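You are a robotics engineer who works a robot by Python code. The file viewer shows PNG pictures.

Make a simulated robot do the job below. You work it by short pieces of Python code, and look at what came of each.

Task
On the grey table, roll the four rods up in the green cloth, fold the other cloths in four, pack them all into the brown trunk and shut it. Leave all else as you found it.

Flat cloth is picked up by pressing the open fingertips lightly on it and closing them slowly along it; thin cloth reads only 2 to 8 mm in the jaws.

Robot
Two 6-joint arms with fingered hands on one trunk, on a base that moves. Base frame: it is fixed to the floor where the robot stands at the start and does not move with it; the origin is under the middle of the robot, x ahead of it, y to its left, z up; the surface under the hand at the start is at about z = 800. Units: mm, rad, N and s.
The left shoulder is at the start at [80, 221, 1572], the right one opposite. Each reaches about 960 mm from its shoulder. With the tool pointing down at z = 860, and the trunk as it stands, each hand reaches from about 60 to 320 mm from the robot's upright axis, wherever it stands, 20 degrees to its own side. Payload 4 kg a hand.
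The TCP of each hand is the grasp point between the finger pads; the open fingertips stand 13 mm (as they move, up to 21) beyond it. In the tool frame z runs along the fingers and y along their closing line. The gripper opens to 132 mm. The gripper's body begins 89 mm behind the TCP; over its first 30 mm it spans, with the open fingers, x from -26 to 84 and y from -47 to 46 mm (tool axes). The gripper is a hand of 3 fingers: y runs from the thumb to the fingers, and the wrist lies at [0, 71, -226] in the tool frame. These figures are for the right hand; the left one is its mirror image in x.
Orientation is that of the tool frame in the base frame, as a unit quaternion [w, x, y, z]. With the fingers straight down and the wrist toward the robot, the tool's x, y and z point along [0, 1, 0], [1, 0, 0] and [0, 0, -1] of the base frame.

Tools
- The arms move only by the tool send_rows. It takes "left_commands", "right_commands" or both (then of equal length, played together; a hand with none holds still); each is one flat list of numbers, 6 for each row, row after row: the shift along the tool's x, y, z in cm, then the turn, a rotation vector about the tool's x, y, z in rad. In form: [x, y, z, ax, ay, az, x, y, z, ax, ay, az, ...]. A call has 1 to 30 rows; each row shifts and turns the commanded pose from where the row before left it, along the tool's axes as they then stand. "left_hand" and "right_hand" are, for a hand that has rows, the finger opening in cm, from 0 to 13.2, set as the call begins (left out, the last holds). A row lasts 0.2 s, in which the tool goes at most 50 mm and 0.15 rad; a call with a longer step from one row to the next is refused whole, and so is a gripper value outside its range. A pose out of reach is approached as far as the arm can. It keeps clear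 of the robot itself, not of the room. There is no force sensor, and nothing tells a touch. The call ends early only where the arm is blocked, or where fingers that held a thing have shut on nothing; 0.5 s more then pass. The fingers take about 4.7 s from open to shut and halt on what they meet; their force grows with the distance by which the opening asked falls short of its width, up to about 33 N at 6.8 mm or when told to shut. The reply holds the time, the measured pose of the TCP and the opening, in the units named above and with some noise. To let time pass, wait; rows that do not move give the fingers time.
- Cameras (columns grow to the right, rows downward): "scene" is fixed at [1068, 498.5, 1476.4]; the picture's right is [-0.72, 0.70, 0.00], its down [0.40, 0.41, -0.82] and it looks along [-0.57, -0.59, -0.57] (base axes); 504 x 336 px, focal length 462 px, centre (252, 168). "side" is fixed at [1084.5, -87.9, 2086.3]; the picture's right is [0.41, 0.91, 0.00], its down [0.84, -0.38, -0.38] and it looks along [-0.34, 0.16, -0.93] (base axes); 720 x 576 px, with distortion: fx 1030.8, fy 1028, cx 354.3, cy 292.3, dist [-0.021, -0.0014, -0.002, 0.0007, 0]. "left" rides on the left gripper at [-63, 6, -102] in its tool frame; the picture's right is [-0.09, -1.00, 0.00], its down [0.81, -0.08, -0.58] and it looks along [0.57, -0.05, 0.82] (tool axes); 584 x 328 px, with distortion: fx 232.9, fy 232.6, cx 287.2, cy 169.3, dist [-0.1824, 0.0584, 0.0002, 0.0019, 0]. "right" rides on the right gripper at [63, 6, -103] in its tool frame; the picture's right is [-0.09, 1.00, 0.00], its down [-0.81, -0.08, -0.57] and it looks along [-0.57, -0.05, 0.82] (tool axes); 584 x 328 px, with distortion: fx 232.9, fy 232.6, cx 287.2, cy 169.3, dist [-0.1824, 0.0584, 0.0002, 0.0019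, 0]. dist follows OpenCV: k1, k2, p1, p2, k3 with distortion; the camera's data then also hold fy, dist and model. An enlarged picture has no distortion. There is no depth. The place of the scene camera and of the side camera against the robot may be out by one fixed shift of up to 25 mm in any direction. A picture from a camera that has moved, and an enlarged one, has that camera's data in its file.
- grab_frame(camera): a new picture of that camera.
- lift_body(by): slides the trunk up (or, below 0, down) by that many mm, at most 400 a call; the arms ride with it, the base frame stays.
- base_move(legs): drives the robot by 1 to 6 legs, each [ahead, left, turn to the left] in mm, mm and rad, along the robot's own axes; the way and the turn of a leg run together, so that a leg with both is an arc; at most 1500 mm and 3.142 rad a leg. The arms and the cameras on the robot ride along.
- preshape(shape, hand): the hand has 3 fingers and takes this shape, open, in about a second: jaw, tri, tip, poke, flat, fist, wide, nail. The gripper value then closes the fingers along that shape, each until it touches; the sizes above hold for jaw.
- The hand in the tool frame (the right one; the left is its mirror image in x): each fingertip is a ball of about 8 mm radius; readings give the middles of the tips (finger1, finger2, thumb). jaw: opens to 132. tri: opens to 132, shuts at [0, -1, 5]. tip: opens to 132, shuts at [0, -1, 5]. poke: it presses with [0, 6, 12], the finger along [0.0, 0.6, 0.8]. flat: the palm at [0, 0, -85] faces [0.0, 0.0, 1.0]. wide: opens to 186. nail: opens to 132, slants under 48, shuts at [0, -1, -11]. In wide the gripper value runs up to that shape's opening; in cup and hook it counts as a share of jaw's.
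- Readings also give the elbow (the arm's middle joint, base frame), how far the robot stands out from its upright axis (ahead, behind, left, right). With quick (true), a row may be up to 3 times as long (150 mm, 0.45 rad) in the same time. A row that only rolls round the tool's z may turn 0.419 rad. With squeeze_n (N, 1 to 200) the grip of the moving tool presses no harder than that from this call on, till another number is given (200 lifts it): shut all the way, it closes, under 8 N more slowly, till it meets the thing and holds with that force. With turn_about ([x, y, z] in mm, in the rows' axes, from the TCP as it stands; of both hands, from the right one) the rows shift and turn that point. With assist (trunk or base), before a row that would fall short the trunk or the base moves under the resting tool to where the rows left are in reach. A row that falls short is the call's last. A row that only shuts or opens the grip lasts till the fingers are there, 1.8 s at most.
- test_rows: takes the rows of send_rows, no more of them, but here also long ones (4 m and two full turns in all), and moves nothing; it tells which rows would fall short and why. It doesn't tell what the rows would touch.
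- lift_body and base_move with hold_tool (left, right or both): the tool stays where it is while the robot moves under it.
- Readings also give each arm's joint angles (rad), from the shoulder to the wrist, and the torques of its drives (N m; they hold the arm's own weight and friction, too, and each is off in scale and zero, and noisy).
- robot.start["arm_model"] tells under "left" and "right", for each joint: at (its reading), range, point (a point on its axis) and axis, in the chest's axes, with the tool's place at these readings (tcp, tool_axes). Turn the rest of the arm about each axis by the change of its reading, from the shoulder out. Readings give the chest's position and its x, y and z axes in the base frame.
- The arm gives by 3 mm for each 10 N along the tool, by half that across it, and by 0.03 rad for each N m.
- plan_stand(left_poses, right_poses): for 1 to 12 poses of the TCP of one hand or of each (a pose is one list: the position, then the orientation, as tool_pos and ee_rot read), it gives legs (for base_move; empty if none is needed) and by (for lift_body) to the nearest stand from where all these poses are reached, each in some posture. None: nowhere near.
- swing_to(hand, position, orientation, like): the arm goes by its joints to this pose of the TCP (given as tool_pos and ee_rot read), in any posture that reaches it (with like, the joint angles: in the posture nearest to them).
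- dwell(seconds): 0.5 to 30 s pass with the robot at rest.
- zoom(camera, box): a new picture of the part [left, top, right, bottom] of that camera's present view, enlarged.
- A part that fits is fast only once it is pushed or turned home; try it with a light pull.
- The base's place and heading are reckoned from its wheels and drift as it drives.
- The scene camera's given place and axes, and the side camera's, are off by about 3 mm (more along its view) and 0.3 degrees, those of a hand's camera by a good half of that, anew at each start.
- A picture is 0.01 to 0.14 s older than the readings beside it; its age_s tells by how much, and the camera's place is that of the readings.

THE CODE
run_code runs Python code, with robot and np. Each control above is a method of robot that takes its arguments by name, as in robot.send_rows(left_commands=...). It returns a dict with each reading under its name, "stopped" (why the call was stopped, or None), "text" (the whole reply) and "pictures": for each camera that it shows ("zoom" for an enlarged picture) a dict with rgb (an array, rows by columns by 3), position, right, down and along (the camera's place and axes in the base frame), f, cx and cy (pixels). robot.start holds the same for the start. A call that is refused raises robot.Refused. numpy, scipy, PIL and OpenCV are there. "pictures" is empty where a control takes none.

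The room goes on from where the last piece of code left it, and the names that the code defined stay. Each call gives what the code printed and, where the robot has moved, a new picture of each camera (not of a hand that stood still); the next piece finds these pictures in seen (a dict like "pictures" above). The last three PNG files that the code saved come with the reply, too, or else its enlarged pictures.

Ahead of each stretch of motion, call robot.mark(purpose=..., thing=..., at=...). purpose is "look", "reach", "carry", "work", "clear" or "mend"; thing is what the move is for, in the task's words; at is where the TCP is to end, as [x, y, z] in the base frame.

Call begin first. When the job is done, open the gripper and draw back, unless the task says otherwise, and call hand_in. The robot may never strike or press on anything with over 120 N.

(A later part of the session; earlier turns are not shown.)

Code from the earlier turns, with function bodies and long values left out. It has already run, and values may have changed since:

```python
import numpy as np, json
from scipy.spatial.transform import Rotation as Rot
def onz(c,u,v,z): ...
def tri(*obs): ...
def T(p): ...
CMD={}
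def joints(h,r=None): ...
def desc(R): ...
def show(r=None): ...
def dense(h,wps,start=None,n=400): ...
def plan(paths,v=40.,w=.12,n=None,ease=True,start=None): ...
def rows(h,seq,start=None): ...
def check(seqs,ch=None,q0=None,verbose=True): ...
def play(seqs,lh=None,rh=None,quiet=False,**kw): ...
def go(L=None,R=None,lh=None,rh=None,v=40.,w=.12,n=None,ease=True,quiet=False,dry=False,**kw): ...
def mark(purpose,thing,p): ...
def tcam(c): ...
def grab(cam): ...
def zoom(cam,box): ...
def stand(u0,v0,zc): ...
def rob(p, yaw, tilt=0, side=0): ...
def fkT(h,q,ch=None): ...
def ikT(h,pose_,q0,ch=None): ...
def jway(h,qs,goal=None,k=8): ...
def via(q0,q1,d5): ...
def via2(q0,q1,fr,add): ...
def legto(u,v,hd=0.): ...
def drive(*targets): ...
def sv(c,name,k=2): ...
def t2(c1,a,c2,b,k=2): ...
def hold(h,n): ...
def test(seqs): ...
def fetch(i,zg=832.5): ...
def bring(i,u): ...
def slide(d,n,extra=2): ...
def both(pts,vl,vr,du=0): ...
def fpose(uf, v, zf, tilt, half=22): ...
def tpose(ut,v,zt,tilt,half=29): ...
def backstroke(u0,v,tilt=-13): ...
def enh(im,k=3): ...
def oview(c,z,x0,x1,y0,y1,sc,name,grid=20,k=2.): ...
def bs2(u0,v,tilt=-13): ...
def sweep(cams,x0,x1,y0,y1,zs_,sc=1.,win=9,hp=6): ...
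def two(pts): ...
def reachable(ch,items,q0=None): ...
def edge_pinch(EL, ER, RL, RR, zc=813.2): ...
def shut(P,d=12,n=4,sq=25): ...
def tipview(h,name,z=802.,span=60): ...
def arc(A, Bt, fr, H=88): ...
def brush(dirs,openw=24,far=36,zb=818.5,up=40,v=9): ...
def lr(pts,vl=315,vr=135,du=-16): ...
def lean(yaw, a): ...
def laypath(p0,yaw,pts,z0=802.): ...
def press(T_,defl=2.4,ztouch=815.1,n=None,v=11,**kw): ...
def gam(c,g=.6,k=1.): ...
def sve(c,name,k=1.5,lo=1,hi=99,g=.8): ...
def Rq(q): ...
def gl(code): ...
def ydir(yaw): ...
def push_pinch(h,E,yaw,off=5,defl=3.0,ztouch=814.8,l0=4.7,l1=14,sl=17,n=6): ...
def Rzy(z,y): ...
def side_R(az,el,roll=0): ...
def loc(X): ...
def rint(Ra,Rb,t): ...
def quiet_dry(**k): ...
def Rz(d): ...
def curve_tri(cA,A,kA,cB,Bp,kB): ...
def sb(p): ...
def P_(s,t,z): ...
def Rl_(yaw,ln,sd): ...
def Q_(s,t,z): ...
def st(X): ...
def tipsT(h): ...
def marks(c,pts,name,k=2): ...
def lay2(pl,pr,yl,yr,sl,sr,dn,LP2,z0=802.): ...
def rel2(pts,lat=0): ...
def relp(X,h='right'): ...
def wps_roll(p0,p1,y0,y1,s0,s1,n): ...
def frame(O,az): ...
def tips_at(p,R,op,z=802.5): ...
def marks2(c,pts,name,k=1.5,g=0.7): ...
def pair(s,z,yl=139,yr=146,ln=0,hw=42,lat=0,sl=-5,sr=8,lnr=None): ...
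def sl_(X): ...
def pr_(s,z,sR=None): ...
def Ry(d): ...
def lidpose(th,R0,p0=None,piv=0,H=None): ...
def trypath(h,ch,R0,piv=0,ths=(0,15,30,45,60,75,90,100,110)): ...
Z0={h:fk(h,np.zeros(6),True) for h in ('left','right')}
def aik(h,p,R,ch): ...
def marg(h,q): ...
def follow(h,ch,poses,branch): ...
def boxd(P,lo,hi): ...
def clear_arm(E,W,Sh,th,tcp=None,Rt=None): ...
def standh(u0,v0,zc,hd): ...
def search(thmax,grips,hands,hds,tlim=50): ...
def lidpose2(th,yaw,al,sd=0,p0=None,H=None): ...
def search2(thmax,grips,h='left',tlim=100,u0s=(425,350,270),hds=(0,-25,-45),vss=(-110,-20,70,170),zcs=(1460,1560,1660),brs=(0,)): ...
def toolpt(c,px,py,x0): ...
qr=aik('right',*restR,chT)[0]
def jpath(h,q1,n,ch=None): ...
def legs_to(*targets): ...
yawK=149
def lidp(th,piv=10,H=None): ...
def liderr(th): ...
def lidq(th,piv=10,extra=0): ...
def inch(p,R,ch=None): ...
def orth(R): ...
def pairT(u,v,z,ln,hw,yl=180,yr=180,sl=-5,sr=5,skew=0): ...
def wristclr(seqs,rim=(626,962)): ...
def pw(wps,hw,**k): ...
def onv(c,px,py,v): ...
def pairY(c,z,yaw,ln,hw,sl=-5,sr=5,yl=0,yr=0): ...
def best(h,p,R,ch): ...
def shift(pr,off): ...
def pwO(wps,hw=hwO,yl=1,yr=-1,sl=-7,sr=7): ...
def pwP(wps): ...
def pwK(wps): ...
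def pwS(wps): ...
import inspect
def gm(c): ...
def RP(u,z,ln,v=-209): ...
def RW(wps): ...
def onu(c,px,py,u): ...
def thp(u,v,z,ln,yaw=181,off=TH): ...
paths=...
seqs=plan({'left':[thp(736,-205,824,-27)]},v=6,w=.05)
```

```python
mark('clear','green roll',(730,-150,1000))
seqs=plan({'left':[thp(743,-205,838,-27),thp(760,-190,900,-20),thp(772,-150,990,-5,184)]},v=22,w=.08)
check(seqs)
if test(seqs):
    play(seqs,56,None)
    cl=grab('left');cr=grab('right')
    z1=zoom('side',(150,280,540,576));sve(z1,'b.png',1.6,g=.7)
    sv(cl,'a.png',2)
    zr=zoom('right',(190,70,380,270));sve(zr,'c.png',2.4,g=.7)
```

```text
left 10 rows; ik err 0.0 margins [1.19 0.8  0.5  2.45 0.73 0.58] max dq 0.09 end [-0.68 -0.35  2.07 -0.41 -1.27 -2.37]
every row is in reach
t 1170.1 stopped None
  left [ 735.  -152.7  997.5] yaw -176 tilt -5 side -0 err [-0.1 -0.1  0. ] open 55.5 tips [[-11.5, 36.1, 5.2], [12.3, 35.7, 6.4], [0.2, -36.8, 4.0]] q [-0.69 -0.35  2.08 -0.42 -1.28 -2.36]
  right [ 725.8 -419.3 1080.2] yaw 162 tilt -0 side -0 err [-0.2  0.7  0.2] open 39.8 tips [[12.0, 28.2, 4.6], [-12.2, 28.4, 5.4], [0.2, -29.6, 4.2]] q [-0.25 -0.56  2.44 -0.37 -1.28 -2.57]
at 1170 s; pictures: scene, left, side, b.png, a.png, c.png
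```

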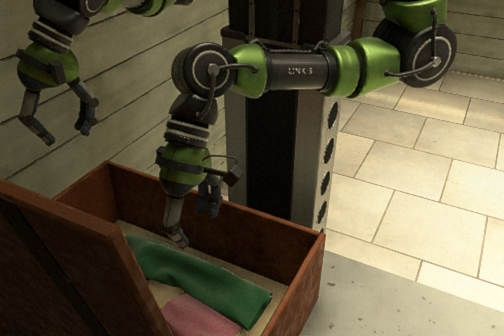

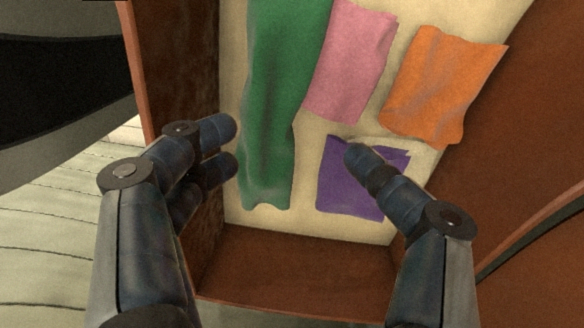

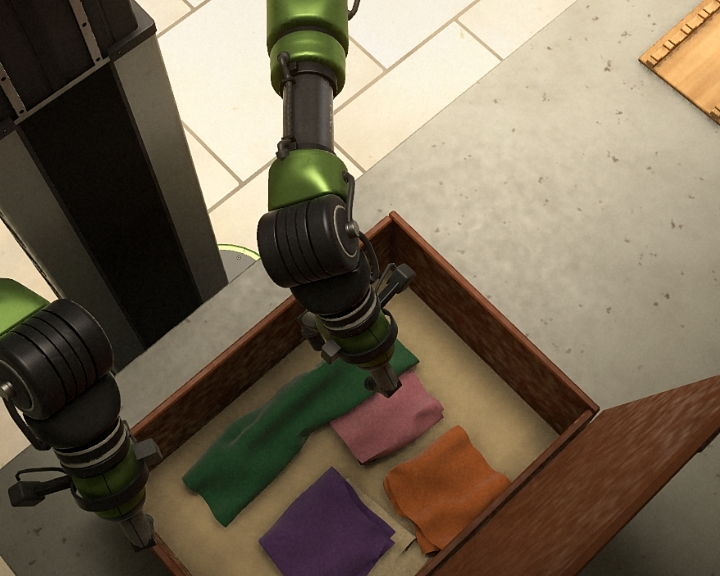

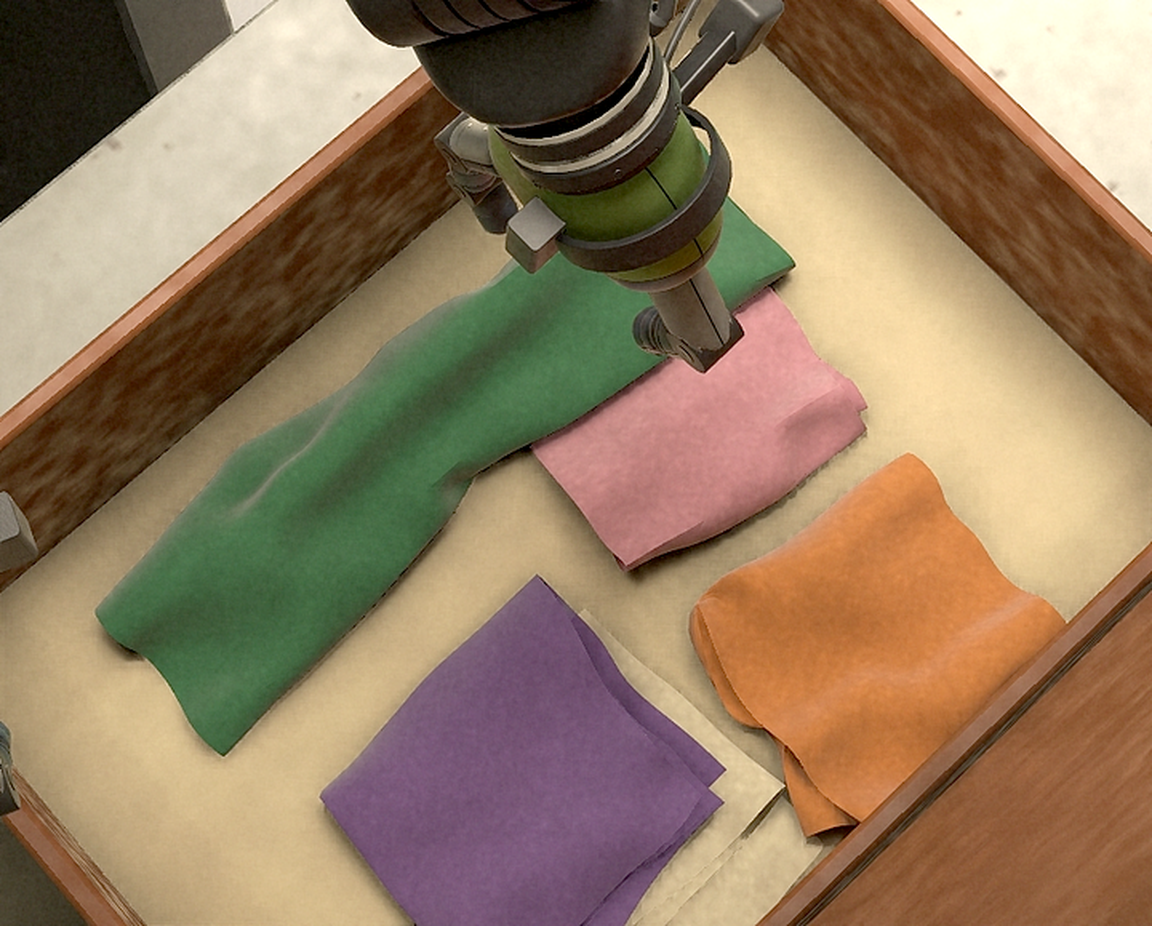

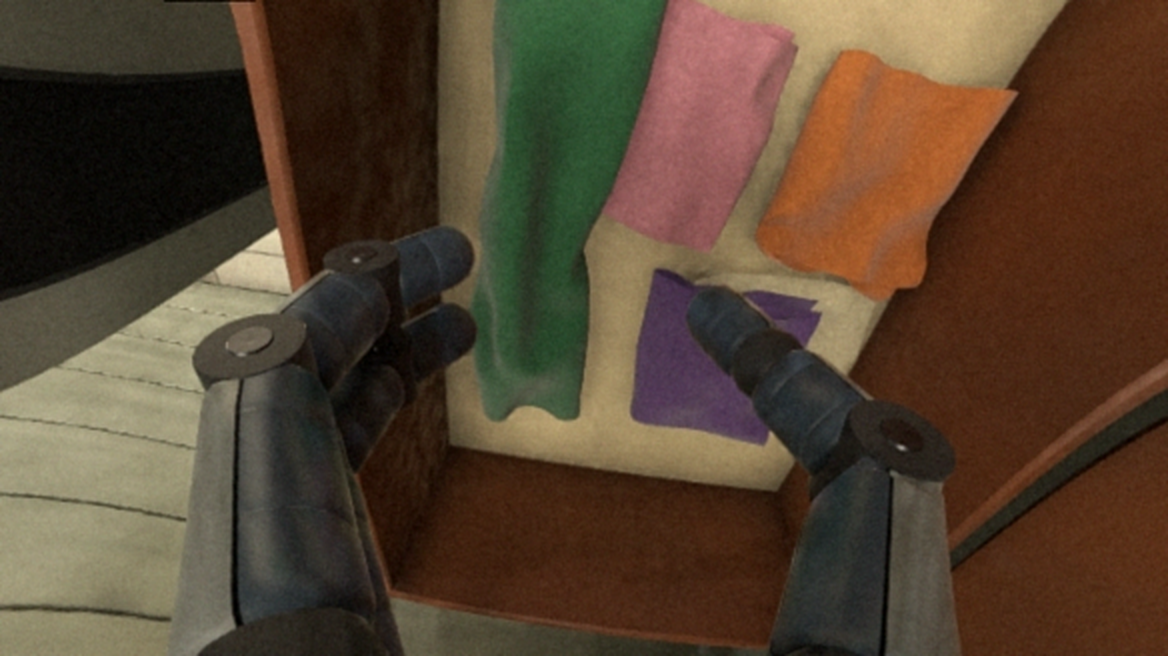

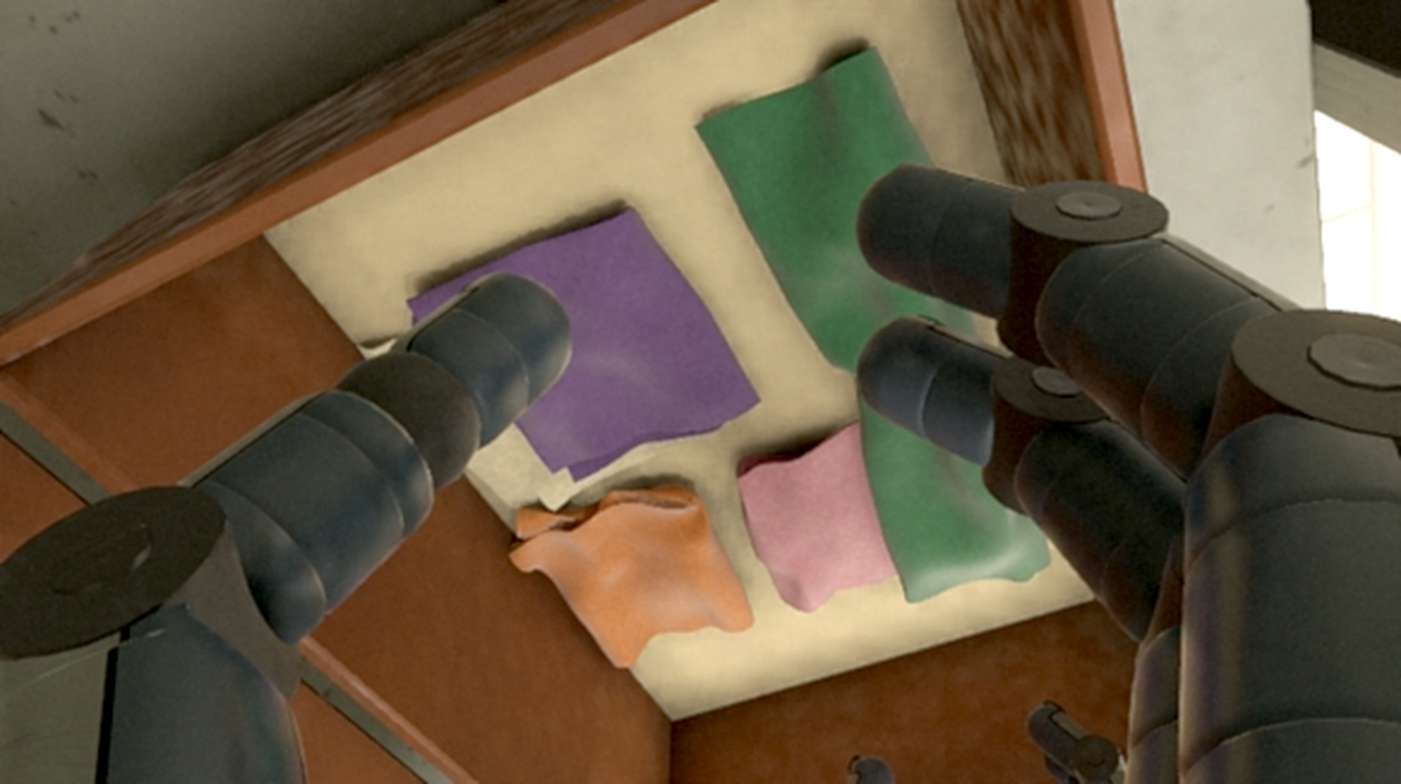

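```python
zr=zoom('right',(215,170,325,250));sve(zr,'a.png',2.6,g=.8)
zl=zoom('left',(365,10,525,160));sve(zl,'b.png',2.6,g=.8)
zs=zoom('side',(320,370,530,565));oview(zs,820,720,960,-250,-60,4.5,'c.png',k=1.0)
```

```text
at 1170 s; pictures: a.png, b.png, c.png
```

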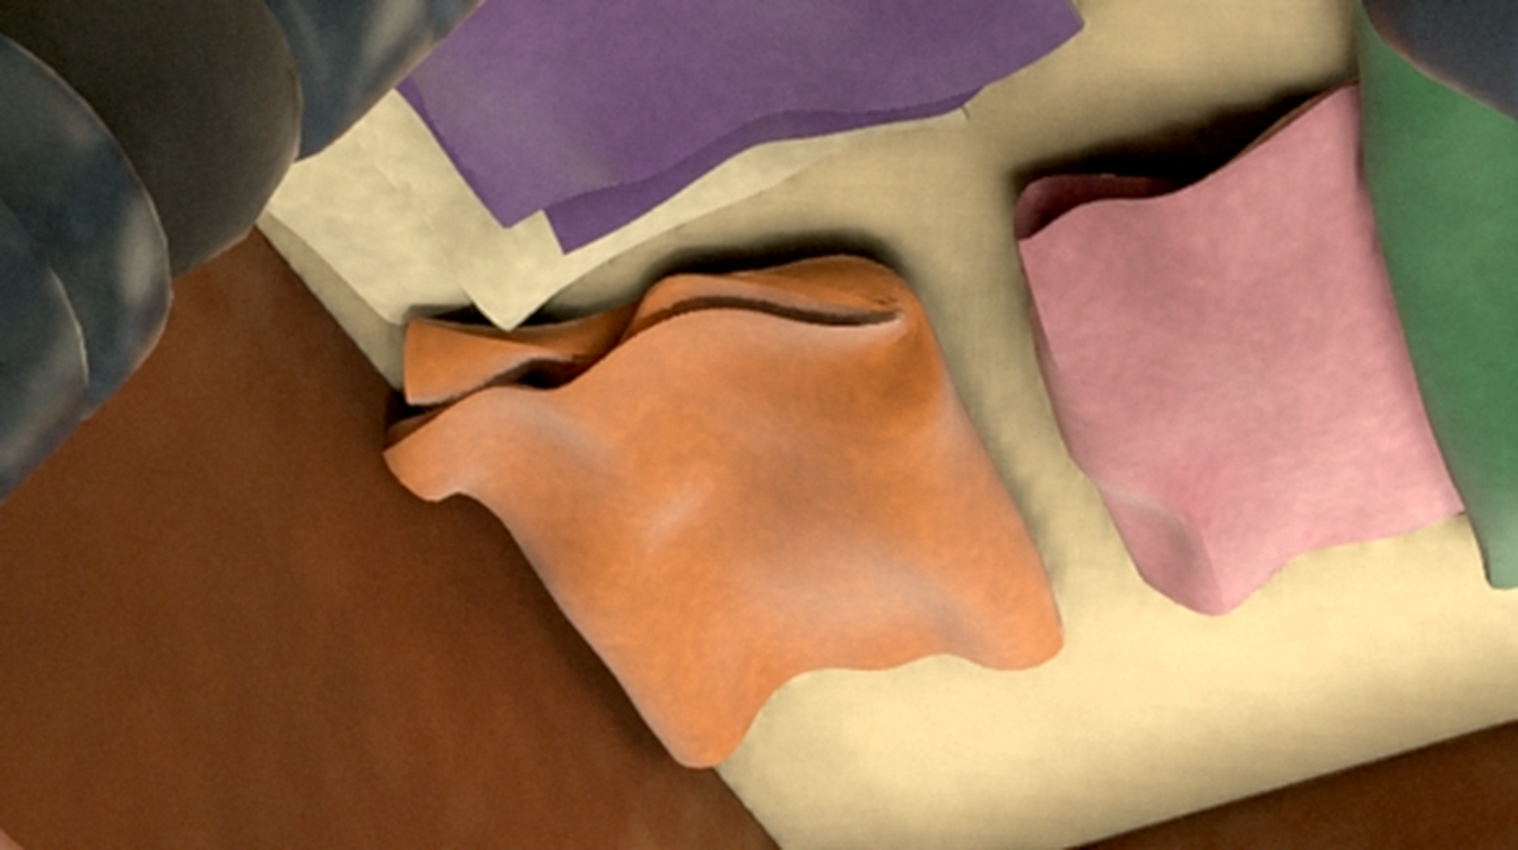

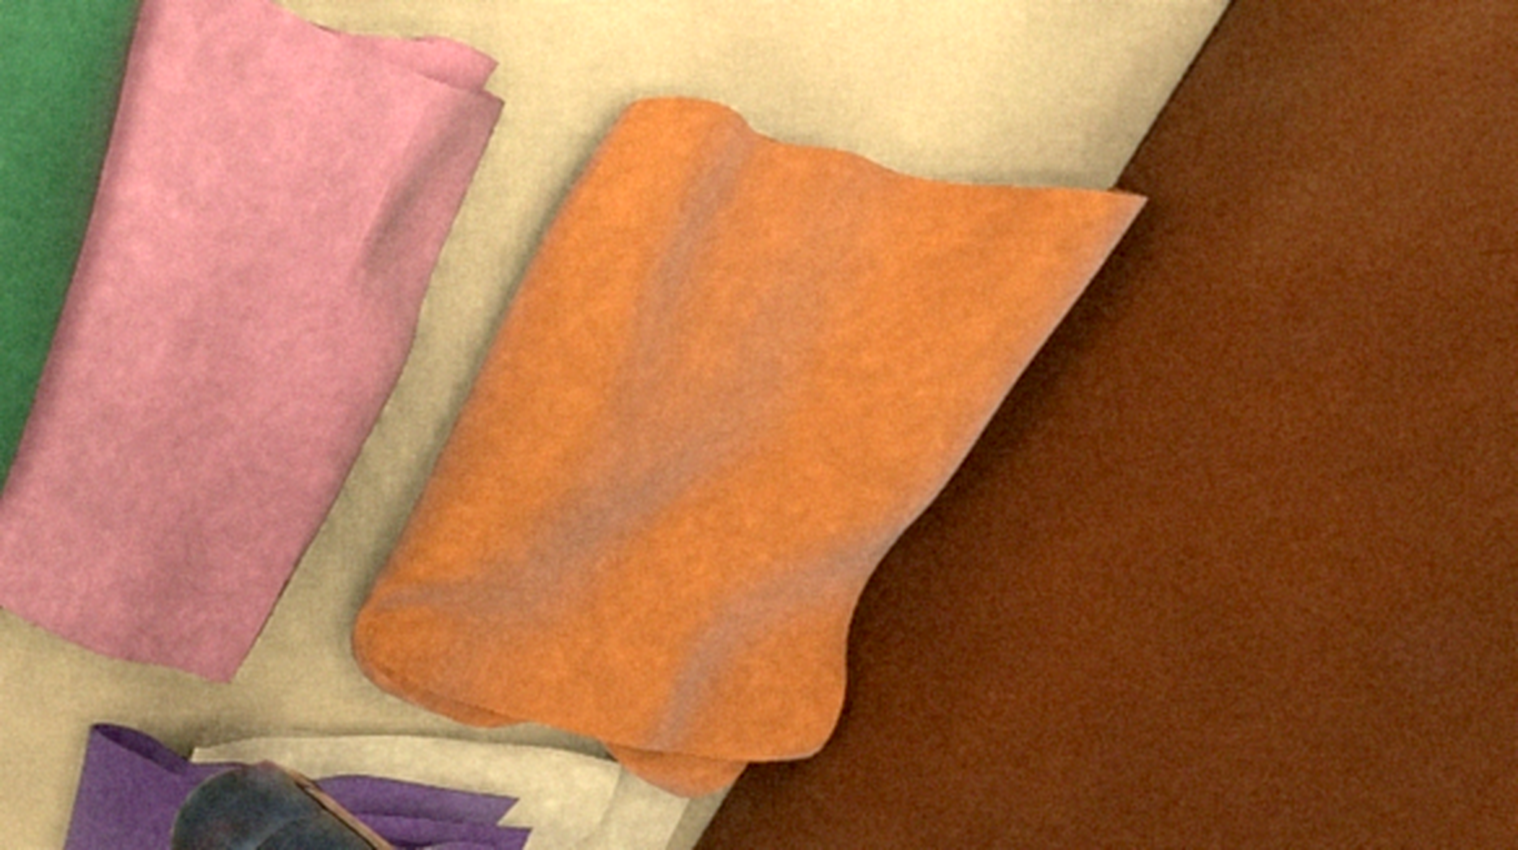

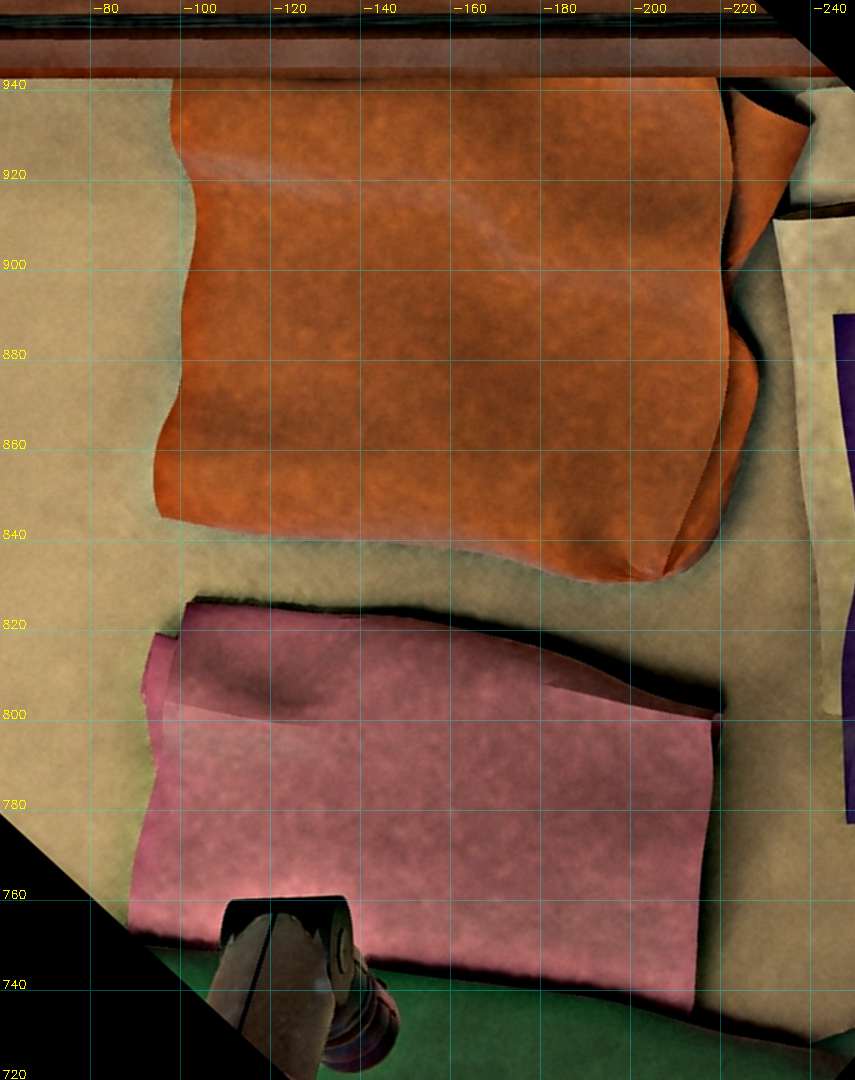

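```python
k=2.6
print('pink far right top',tri((zl,232/k,683/k),(zr,1022/k,242/k)))
print('orange far right top',tri((zl,815/k,757/k),(zr,386/k,456/k)))
print('orange low corner',tri((zl,700/k,797/k),(zr,410/k,322/k)))
print('purple corner',tri((zl,517/k,799/k),(zr,565/k,254/k)))
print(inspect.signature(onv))
print('orange left edge')
for p_ in ((1062,635),(1020,668),(945,657),(880,670),(800,675),(750,725),(700,768)): print(np.round(onv(zr,p_[0]/k,p_[1]/k,-69)))
print('pink left edge')
for p_ in ((1465,513),(1380,540),(1300,555),(1222,612),(1145,580)): print(np.round(onv(zr,p_[0]/k,p_[1]/k,-65)))
print('pink right edge')
for p_ in ((1358,85),(1270,140),(1190,188),(1100,200),(1022,242),(1040,178)): print(np.round(onv(zr,p_[0]/k,p_[1]/k,-190)))
print('orange right top edge')
for p_ in ((900,315),(800,320),(710,308),(640,332),(560,388),(480,393),(386,456)): print(np.round(onv(zr,p_[0]/k,p_[1]/k,-189)))
```

```text
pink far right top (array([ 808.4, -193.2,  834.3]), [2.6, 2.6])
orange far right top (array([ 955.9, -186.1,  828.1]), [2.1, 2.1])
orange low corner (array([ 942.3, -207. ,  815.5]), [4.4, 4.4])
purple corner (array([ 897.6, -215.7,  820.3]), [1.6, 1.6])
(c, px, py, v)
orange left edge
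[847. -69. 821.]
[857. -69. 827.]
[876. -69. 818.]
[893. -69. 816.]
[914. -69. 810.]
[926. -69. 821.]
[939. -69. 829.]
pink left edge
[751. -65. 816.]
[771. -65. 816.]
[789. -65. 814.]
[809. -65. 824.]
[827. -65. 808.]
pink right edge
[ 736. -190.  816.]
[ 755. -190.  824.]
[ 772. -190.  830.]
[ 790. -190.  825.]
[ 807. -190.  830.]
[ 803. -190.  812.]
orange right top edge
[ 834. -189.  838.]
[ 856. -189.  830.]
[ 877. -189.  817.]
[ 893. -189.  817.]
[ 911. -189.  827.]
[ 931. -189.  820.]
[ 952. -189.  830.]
at 1170 s; pictures: none, as the robot has not moved
```

```python
z2=zoom('scene',(215,275,299,336));sve(z2,'a.png',2.2,g=.55)
z3=zoom('side',(170,440,270,540));sve(z3,'b.png',1.5,g=.6)
zl=zoom('left',(215,0,345,220));sve(zl,'c.png',2.6,g=.7)
```

```text
at 1170 s; pictures: a.png, b.png, c.png
```

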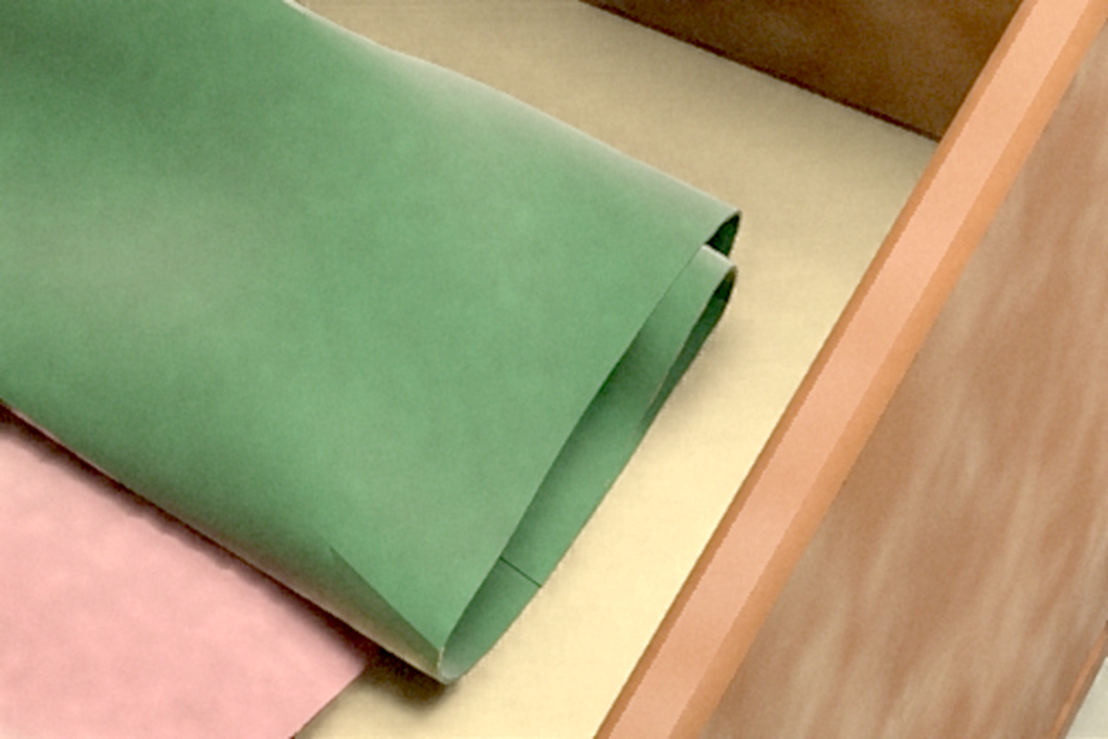

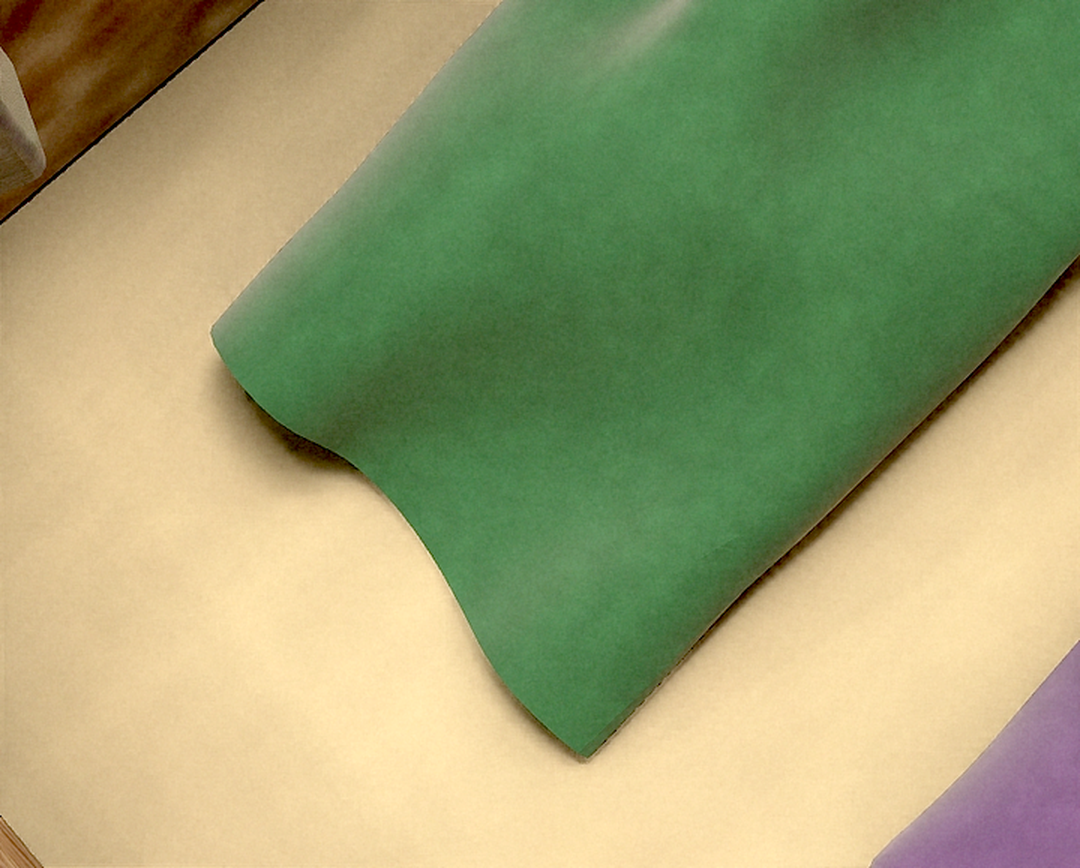

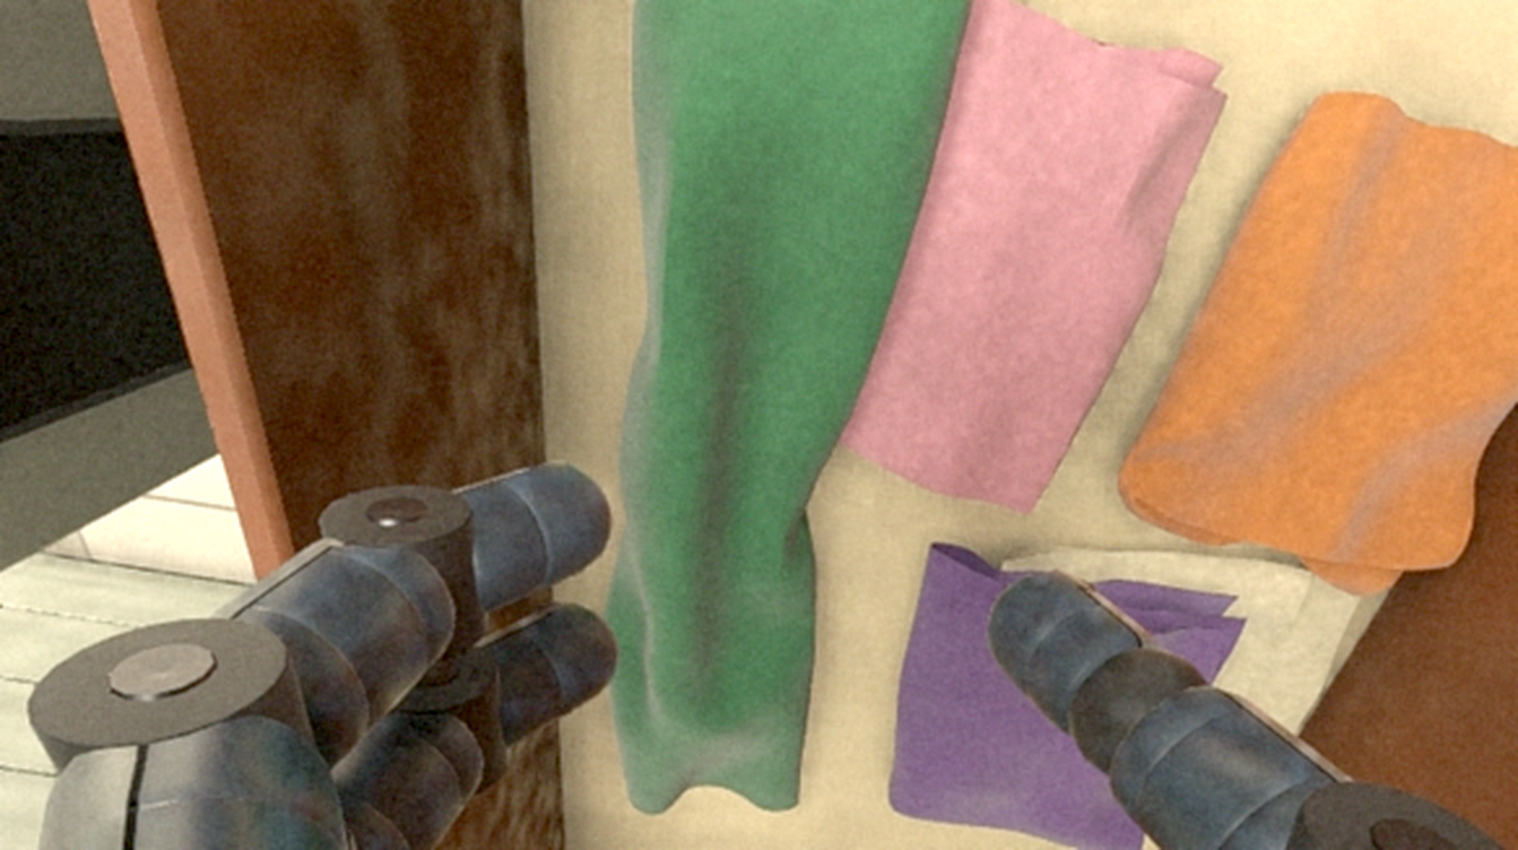

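```python
k=2.2
for nm,p_,z in (('far end bottom',(447,684),816),('L1 end outer',(543,588),816),('L1 end inner',(500,557),816),('L2 touch',(640,435),816),('inner fold',(737,270),826),('outer fold',(740,215),832),('top far',(442,645),826)):
    print(nm,onz(z2,p_[0]/k,p_[1]/k,z).round(0))
cands=[(n,type(v).__name__) for n,v in globals().items() if not n.startswith('_') and not callable(v) and not inspect.ismodule(v)]
print(len(cands));print([n for n,t in cands if t=='dict' and 'rgb' in globals()[n]])
print([n for n,t in cands if t in('ndarray','list','tuple','float','float64') ])
```

```text
far end bottom [752. -85. 816.]
L1 end outer [733. -80. 816.]
L1 end inner [731. -88. 816.]
L2 touch [703. -80. 816.]
inner fold [677. -77. 826.]
outer fold [673. -79. 832.]
top far [754. -85. 826.]
321
['v', 'sc_', 'c', 'z1', 'z2', 'z3', 'cl', 'cr', 'cs', 'cc', 'za', 'zb', 'zr', 'zs', 'zl', 'c2', 'c3', 'zl_', 'zr_', 'zs2', 'c0', 'zl2', 'c1', 'z4', 'z5', 'z6', 'z7', 'z8', 'p1', 'z9', 'zr2', 'cd', 'cr2', 'cl2', 'cr3', 'cl3', 'zA', 'clA', 'crA', 'zB', 'clB', 'crB', 'A_', 'B_', 'zE']
['k', 'im', 'P0', 'L0', 'R0', 'a', 'b', 'E', 'TH', 'E2', 'RT', 'JI', 'x', 'ch', 'p', 'R', 'Lw', 'Rw', 'sq', 'gr', 'ql', 'qr', 'pre', 'A', 'Bq', 'RODV', 'Rrod', 'Rput', 'r_', 'Rt', 'Rp', 'R0t', 'Z', 'Q', 'vol', 'pr', 'RL', 'RR', 'P', 'bot', 'b2', 'off', 'W', 'hd', 'R90', 'LP', 'wp', 'LP1', 'LPb', 'g', 'hp', 'Rpin', 'Rm', 'Ro', 'e', 'Ro2', 'Rc', 'pc', 'Re', 'Rs', 'Rk', 'Rl', 'R_', 'Lh', 'Rh', 'Rd', 'res', 'zz', 'yy', 'tgt', 'Rg', 'K', 'X', 'H7', 'Hd', 'p0', 'pl', 'Rl0', 'Rr0', 'Rl1', 'Rr1', 'm0', 'm1', 'd0', 'd1', 'm', 'LL', 'path', 'v_', 'tc', 'F', 'prof', 'a2', 'pL', 'pR', 'RL0', 'RR0', 'D', 'A0', 'RLp', 'RRp', 'RLh', 'o', 'names', 'RL2', 'pLp', 'pRp', 'dl', 'dr', 'PL', 'PR', 'tl', 'tr_', 'sp', 'RR1', 'RL1',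 'dn', 'LP2', 'L_', 'R__', 'rt', 'd_', 'pC', 'pE', 'fs', 'q0', 'q1', 'q_', 'O_', 'dn_', 'lf_', 'up', 'ps', 'fs_', 'off0', 'p_', 'U_', 'V_', 'dth', 'o_', 'k_', 'rest', 'L1', 'R1', 'Kt', 'd4', 'd3', 't0', 'HG', 'KN', 'out', 'v0s', 'ss', 'ths', 'poses', 'Wend', 'm_', 'col', 'LIDLO', 'LIDHI', 'BOXLO', 'BOXHI', 'grips', 'chT', 'Sh', 'w', 'qpre', 'restR', 'lg', 'dl_', 'FR', 'BR', 'zt', 'KX', 'rho', 'ofs', 'PSI', 'rng', 'e_', 'Cr', 'Ldest', 'Rdest', 'pLb', 'pRb', 'hwB', 'mid', 'cp', 'cR', 'aO', 'bO', 'w1', 'w2', 'cO', 'hwO', 'tp', 'nO', 'cO2', 'hwP', 'aP', 'bP', 'cP2', 'nP', 'hwK', 'aK', 'bK', 'cK2', 'Rv', 'ims', 'ks']
at 1170 s; pictures: none, as the robot has not moved
```

```python
chL=standh(370,103,1578.5,-45)
print('yawK',yawK)
for piv in (0,4):
  for th,ex in ((104.5,72),(104.5,0),(90,0),(70,0),(50,0),(30,0),(15,0),(0,0)):
    p_,R_=lidq(th,piv,ex); b_=best('left',p_,R_,chL)
    if b_ is None: print(piv,th,'none');continue
    sol=[s for s in aik('left',p_,R_,chL) if np.allclose(s[0],b_[1])][0]
    Sh_=chL[0]+chL[1]@Z0['left'][2][1]
    print(piv,th,ex,p_.round(0),'mg %.2f'%b_[0],b_[1].round(2),'el',sol[1].round(0),'wr',sol[2].round(0),'clr %.0f'%clear_arm(sol[1],sol[2],Sh_,th))
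```

```text
yawK 149
0 104.5 72 [1093. -210. 1341.] mg 0.31 [ 0.35  1.11  0.75  0.56 -1.69 -2.47] el [ 901.   55. 1446.] wr [1208.  -88. 1508.] clr 117
0 104.5 0 [1075. -210. 1272.] mg 0.38 [ 0.34  0.98  0.81  0.56 -1.62 -2.5 ] el [ 881.   60. 1402.] wr [1190.  -88. 1439.] clr 68
0 90 0 [ 994. -212. 1292.] mg 0.23 [ 0.24  0.68  1.52  0.42 -1.77 -2.37] el [ 808.   65. 1312.] wr [1064.  -91. 1483.] clr 28
0 70 0 [ 880. -214. 1285.] mg 0.25 [ 0.    0.39  2.07  0.1  -1.76 -2.36] el [ 707.   79. 1246.] wr [ 880.  -94. 1489.] clr 27
0 50 0 [ 775. -216. 1239.] mg 0.25 [-0.4   0.07  2.32 -0.39 -1.51 -2.29] el [ 606.  144. 1208.] wr [ 705.  -97. 1431.] clr 67
0 30 0 [ 693. -217. 1161.] mg 0.39 [-0.85 -0.16  2.18 -1.01 -1.3  -1.9 ] el [ 583.  223. 1202.] wr [ 561. -100. 1318.] clr 103
0 15 0 [ 652. -218. 1086.] mg 0.65 [-1.1  -0.17  1.85 -1.41 -1.36 -1.58] el [ 588.  226. 1203.] wr [ 483. -102. 1204.] clr 120
0 0 0 [ 631. -219. 1003.] mg 0.51 [-1.22 -0.05  1.35 -1.69 -1.5  -1.29] el [ 573.  187. 1202.] wr [ 437. -103. 1074.] clr 136
4 104.5 72 [1093. -209. 1342.] mg 0.30 [ 0.34  1.05  0.89  0.52 -1.71 -2.43] el [ 893.   57. 1426.] wr [1193.  -85. 1516.] clr 110
4 104.5 0 [1075. -210. 1272.] mg 0.38 [ 0.33  0.92  0.94  0.51 -1.63 -2.46] el [ 871.   63. 1384.] wr [1175.  -86. 1447.] clr 64
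4 90 0 [ 994. -211. 1292.] mg 0.25 [ 0.23  0.65  1.59  0.37 -1.76 -2.36] el [ 800.   67. 1304.] wr [1047.  -88. 1487.] clr 33
4 70 0 [ 880. -214. 1285.] mg 0.28 [-0.02  0.36  2.11  0.04 -1.73 -2.35] el [ 698.   82. 1242.] wr [ 865.  -92. 1487.] clr 34
4 50 0 [ 775. -216. 1239.] mg 0.24 [-0.42  0.05  2.33 -0.44 -1.48 -2.27] el [ 602.  150. 1206.] wr [ 697.  -96. 1428.] clr 71
4 30 0 [ 693. -217. 1161.] mg 0.39 [-0.86 -0.16  2.17 -1.04 -1.3  -1.89] el [ 583.  225. 1203.] wr [ 558. -100. 1315.] clr 103
4 15 0 [ 652. -218. 1086.] mg 0.65 [-1.1  -0.17  1.85 -1.41 -1.36 -1.58] el [ 588.  226. 1203.] wr [ 483. -102. 1204.] clr 120
4 0 0 [ 631. -219. 1003.] mg 0.51 [-1.22 -0.05  1.35 -1.69 -1.5  -1.29] el [ 573.  187. 1202.] wr [ 437. -103. 1074.] clr 136
at 1170 s; pictures: none, as the robot has not moved
```

```python
for th in (40,50,60,70,80,90,104.5):
    p_,R_=lidq(th,3,75); b_=best('left',p_,R_,chL)
    sol=[s for s in aik('left',p_,R_,chL) if np.allclose(s[0],b_[1])][0]
    Sh_=chL[0]+chL[1]@Z0['left'][2][1]
    print(th,p_.round(0),'mg %.2f'%b_[0],b_[1].round(2),'clr to open lid %.0f'%clear_arm(sol[1],sol[2],Sh_,104.5))
qT=best('left',*lidq(45,3,60),chL)[1]; print('qT',qT.round(2))
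seqs={'left':jpath('left',qT,14),'right':jpath('right',qr[0],14)}
for h in seqs:
    print(h,[tuple(p.round(0)) for p,R in seqs[h][1::3]])
    P_=[CMD[h]]+seqs[h]
    print(max(np.linalg.norm(a[0]-b[0]) for a,b in zip(P_[:-1],P_[1:])),max(Rot.from_matrix(a[1].T@b[1]).magnitude() for a,b in zip(P_[:-1],P_[1:])))
test(seqs)
# clearance of the left hand to the lid while driving
for st in ((410,-221,1),(390,-140,-4),(372,-60,-8),(371,20,-26),(370,103,-45)):
    c_=standh(st[0],st[1],1578.5,st[2]); print(st,fkT('left',qT,c_)[0].round(0),fkT('right',qr[0],c_)[0].round(0))
```

```text
40 [ 673. -218. 1252.] mg 0.19 [-0.83  0.    2.38 -0.85 -1.57 -2.13] clr to open lid 232
50 [ 727. -217. 1297.] mg 0.14 [-0.56  0.16  2.43 -0.54 -1.71 -2.29] clr to open lid 213
60 [ 788. -215. 1332.] mg 0.14 [-0.29  0.33  2.36 -0.24 -1.87 -2.34] clr to open lid 219
70 [ 854. -214. 1355.] mg 0.06 [-0.06  0.49  2.19  0.03 -1.95 -2.32] clr to open lid 227
80 [ 924. -213. 1367.] mg 0.05 [ 0.11  0.63  1.94  0.24 -1.95 -2.29] clr to open lid 167
90 [ 994. -211. 1367.] mg 0.11 [ 0.23  0.78  1.6   0.39 -1.9  -2.3 ] clr to open lid 122
104.5 [1094. -210. 1345.] mg 0.30 [ 0.35  1.07  0.86  0.53 -1.71 -2.44] clr to open lid 113
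qT [-0.66  0.05  2.4  -0.67 -1.59 -2.21]
left [(np.float64(757.0), np.float64(-163.0), np.float64(1023.0)), (np.float64(799.0), np.float64(-182.0), np.float64(1081.0)), (np.float64(838.0), np.float64(-196.0), np.float64(1151.0)), (np.float64(864.0), np.float64(-201.0), np.float64(1218.0)), (np.float64(877.0), np.float64(-201.0), np.float64(1265.0))]
27.48897577894741 0.058384542979132835
right [(np.float64(736.0), np.float64(-429.0), np.float64(1088.0)), (np.float64(755.0), np.float64(-451.0), np.float64(1106.0)), (np.float64(773.0), np.float64(-481.0), np.float64(1129.0)), (np.float64(784.0), np.float64(-513.0), np.float64(1152.0)), (np.float64(788.0), np.float64(-537.0), np.float64(1169.0))]
14.293420860952654 0.03275867811272058
every row is in reach
(410, -221, 1) [ 877. -198. 1265.] [ 791. -535. 1169.]
(390, -140, -4) [ 858. -158. 1265.] [ 742. -486. 1169.]
(372, -60, -8) [ 837. -111. 1265.] [ 699. -429. 1169.]
(371, 20, -26) [ 798. -172. 1265.] [ 568. -433. 1169.]
(370, 103, -45) [ 711. -217. 1265.] [ 409. -389. 1169.]
at 1170 s; pictures: scene, side
```

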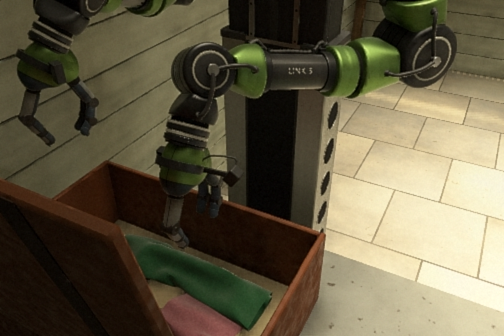

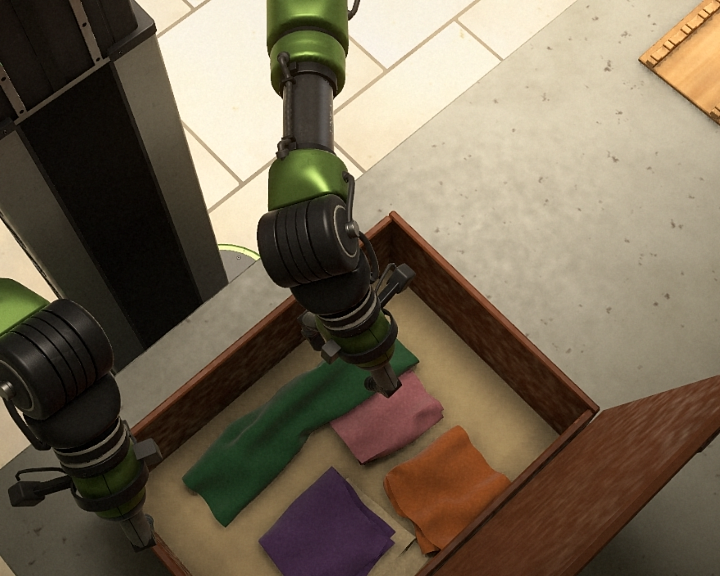

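```python
mark('reach','trunk lid knob',(1075,-210,1272))
play(seqs,24,40)
z1=zoom('side',(150,280,540,576));sve(z1,'b.png',1.6,g=.7)
cr=grab('right');sv(cr,'a.png',2)
```

```text
t 1173.5 stopped None
  left [ 878.2 -201.4 1264.9] yaw -151 tilt 23 side -13 err [ 1.1  0.  -0.4] open 24.5 tips [[-12.0, 20.4, 4.9], [12.0, 19.9, 5.2], [-0.2, -19.9, 3.9]] q [-0.67  0.04  2.42 -0.67 -1.6  -2.22]
  right [ 788.8 -536.7 1168.9] yaw 141 tilt 0 side 0 err [0.6 0.6 0.1] open 39.8 tips [[12.0, 28.2, 4.6], [-12.2, 28.4, 5.4], [0.2, -29.6, 4.2]] q [ 0.22 -0.22  2.49 -0.3  -1.62 -2.78]
at 1173 s; pictures: scene, right, left, side, b.png, a.png
```

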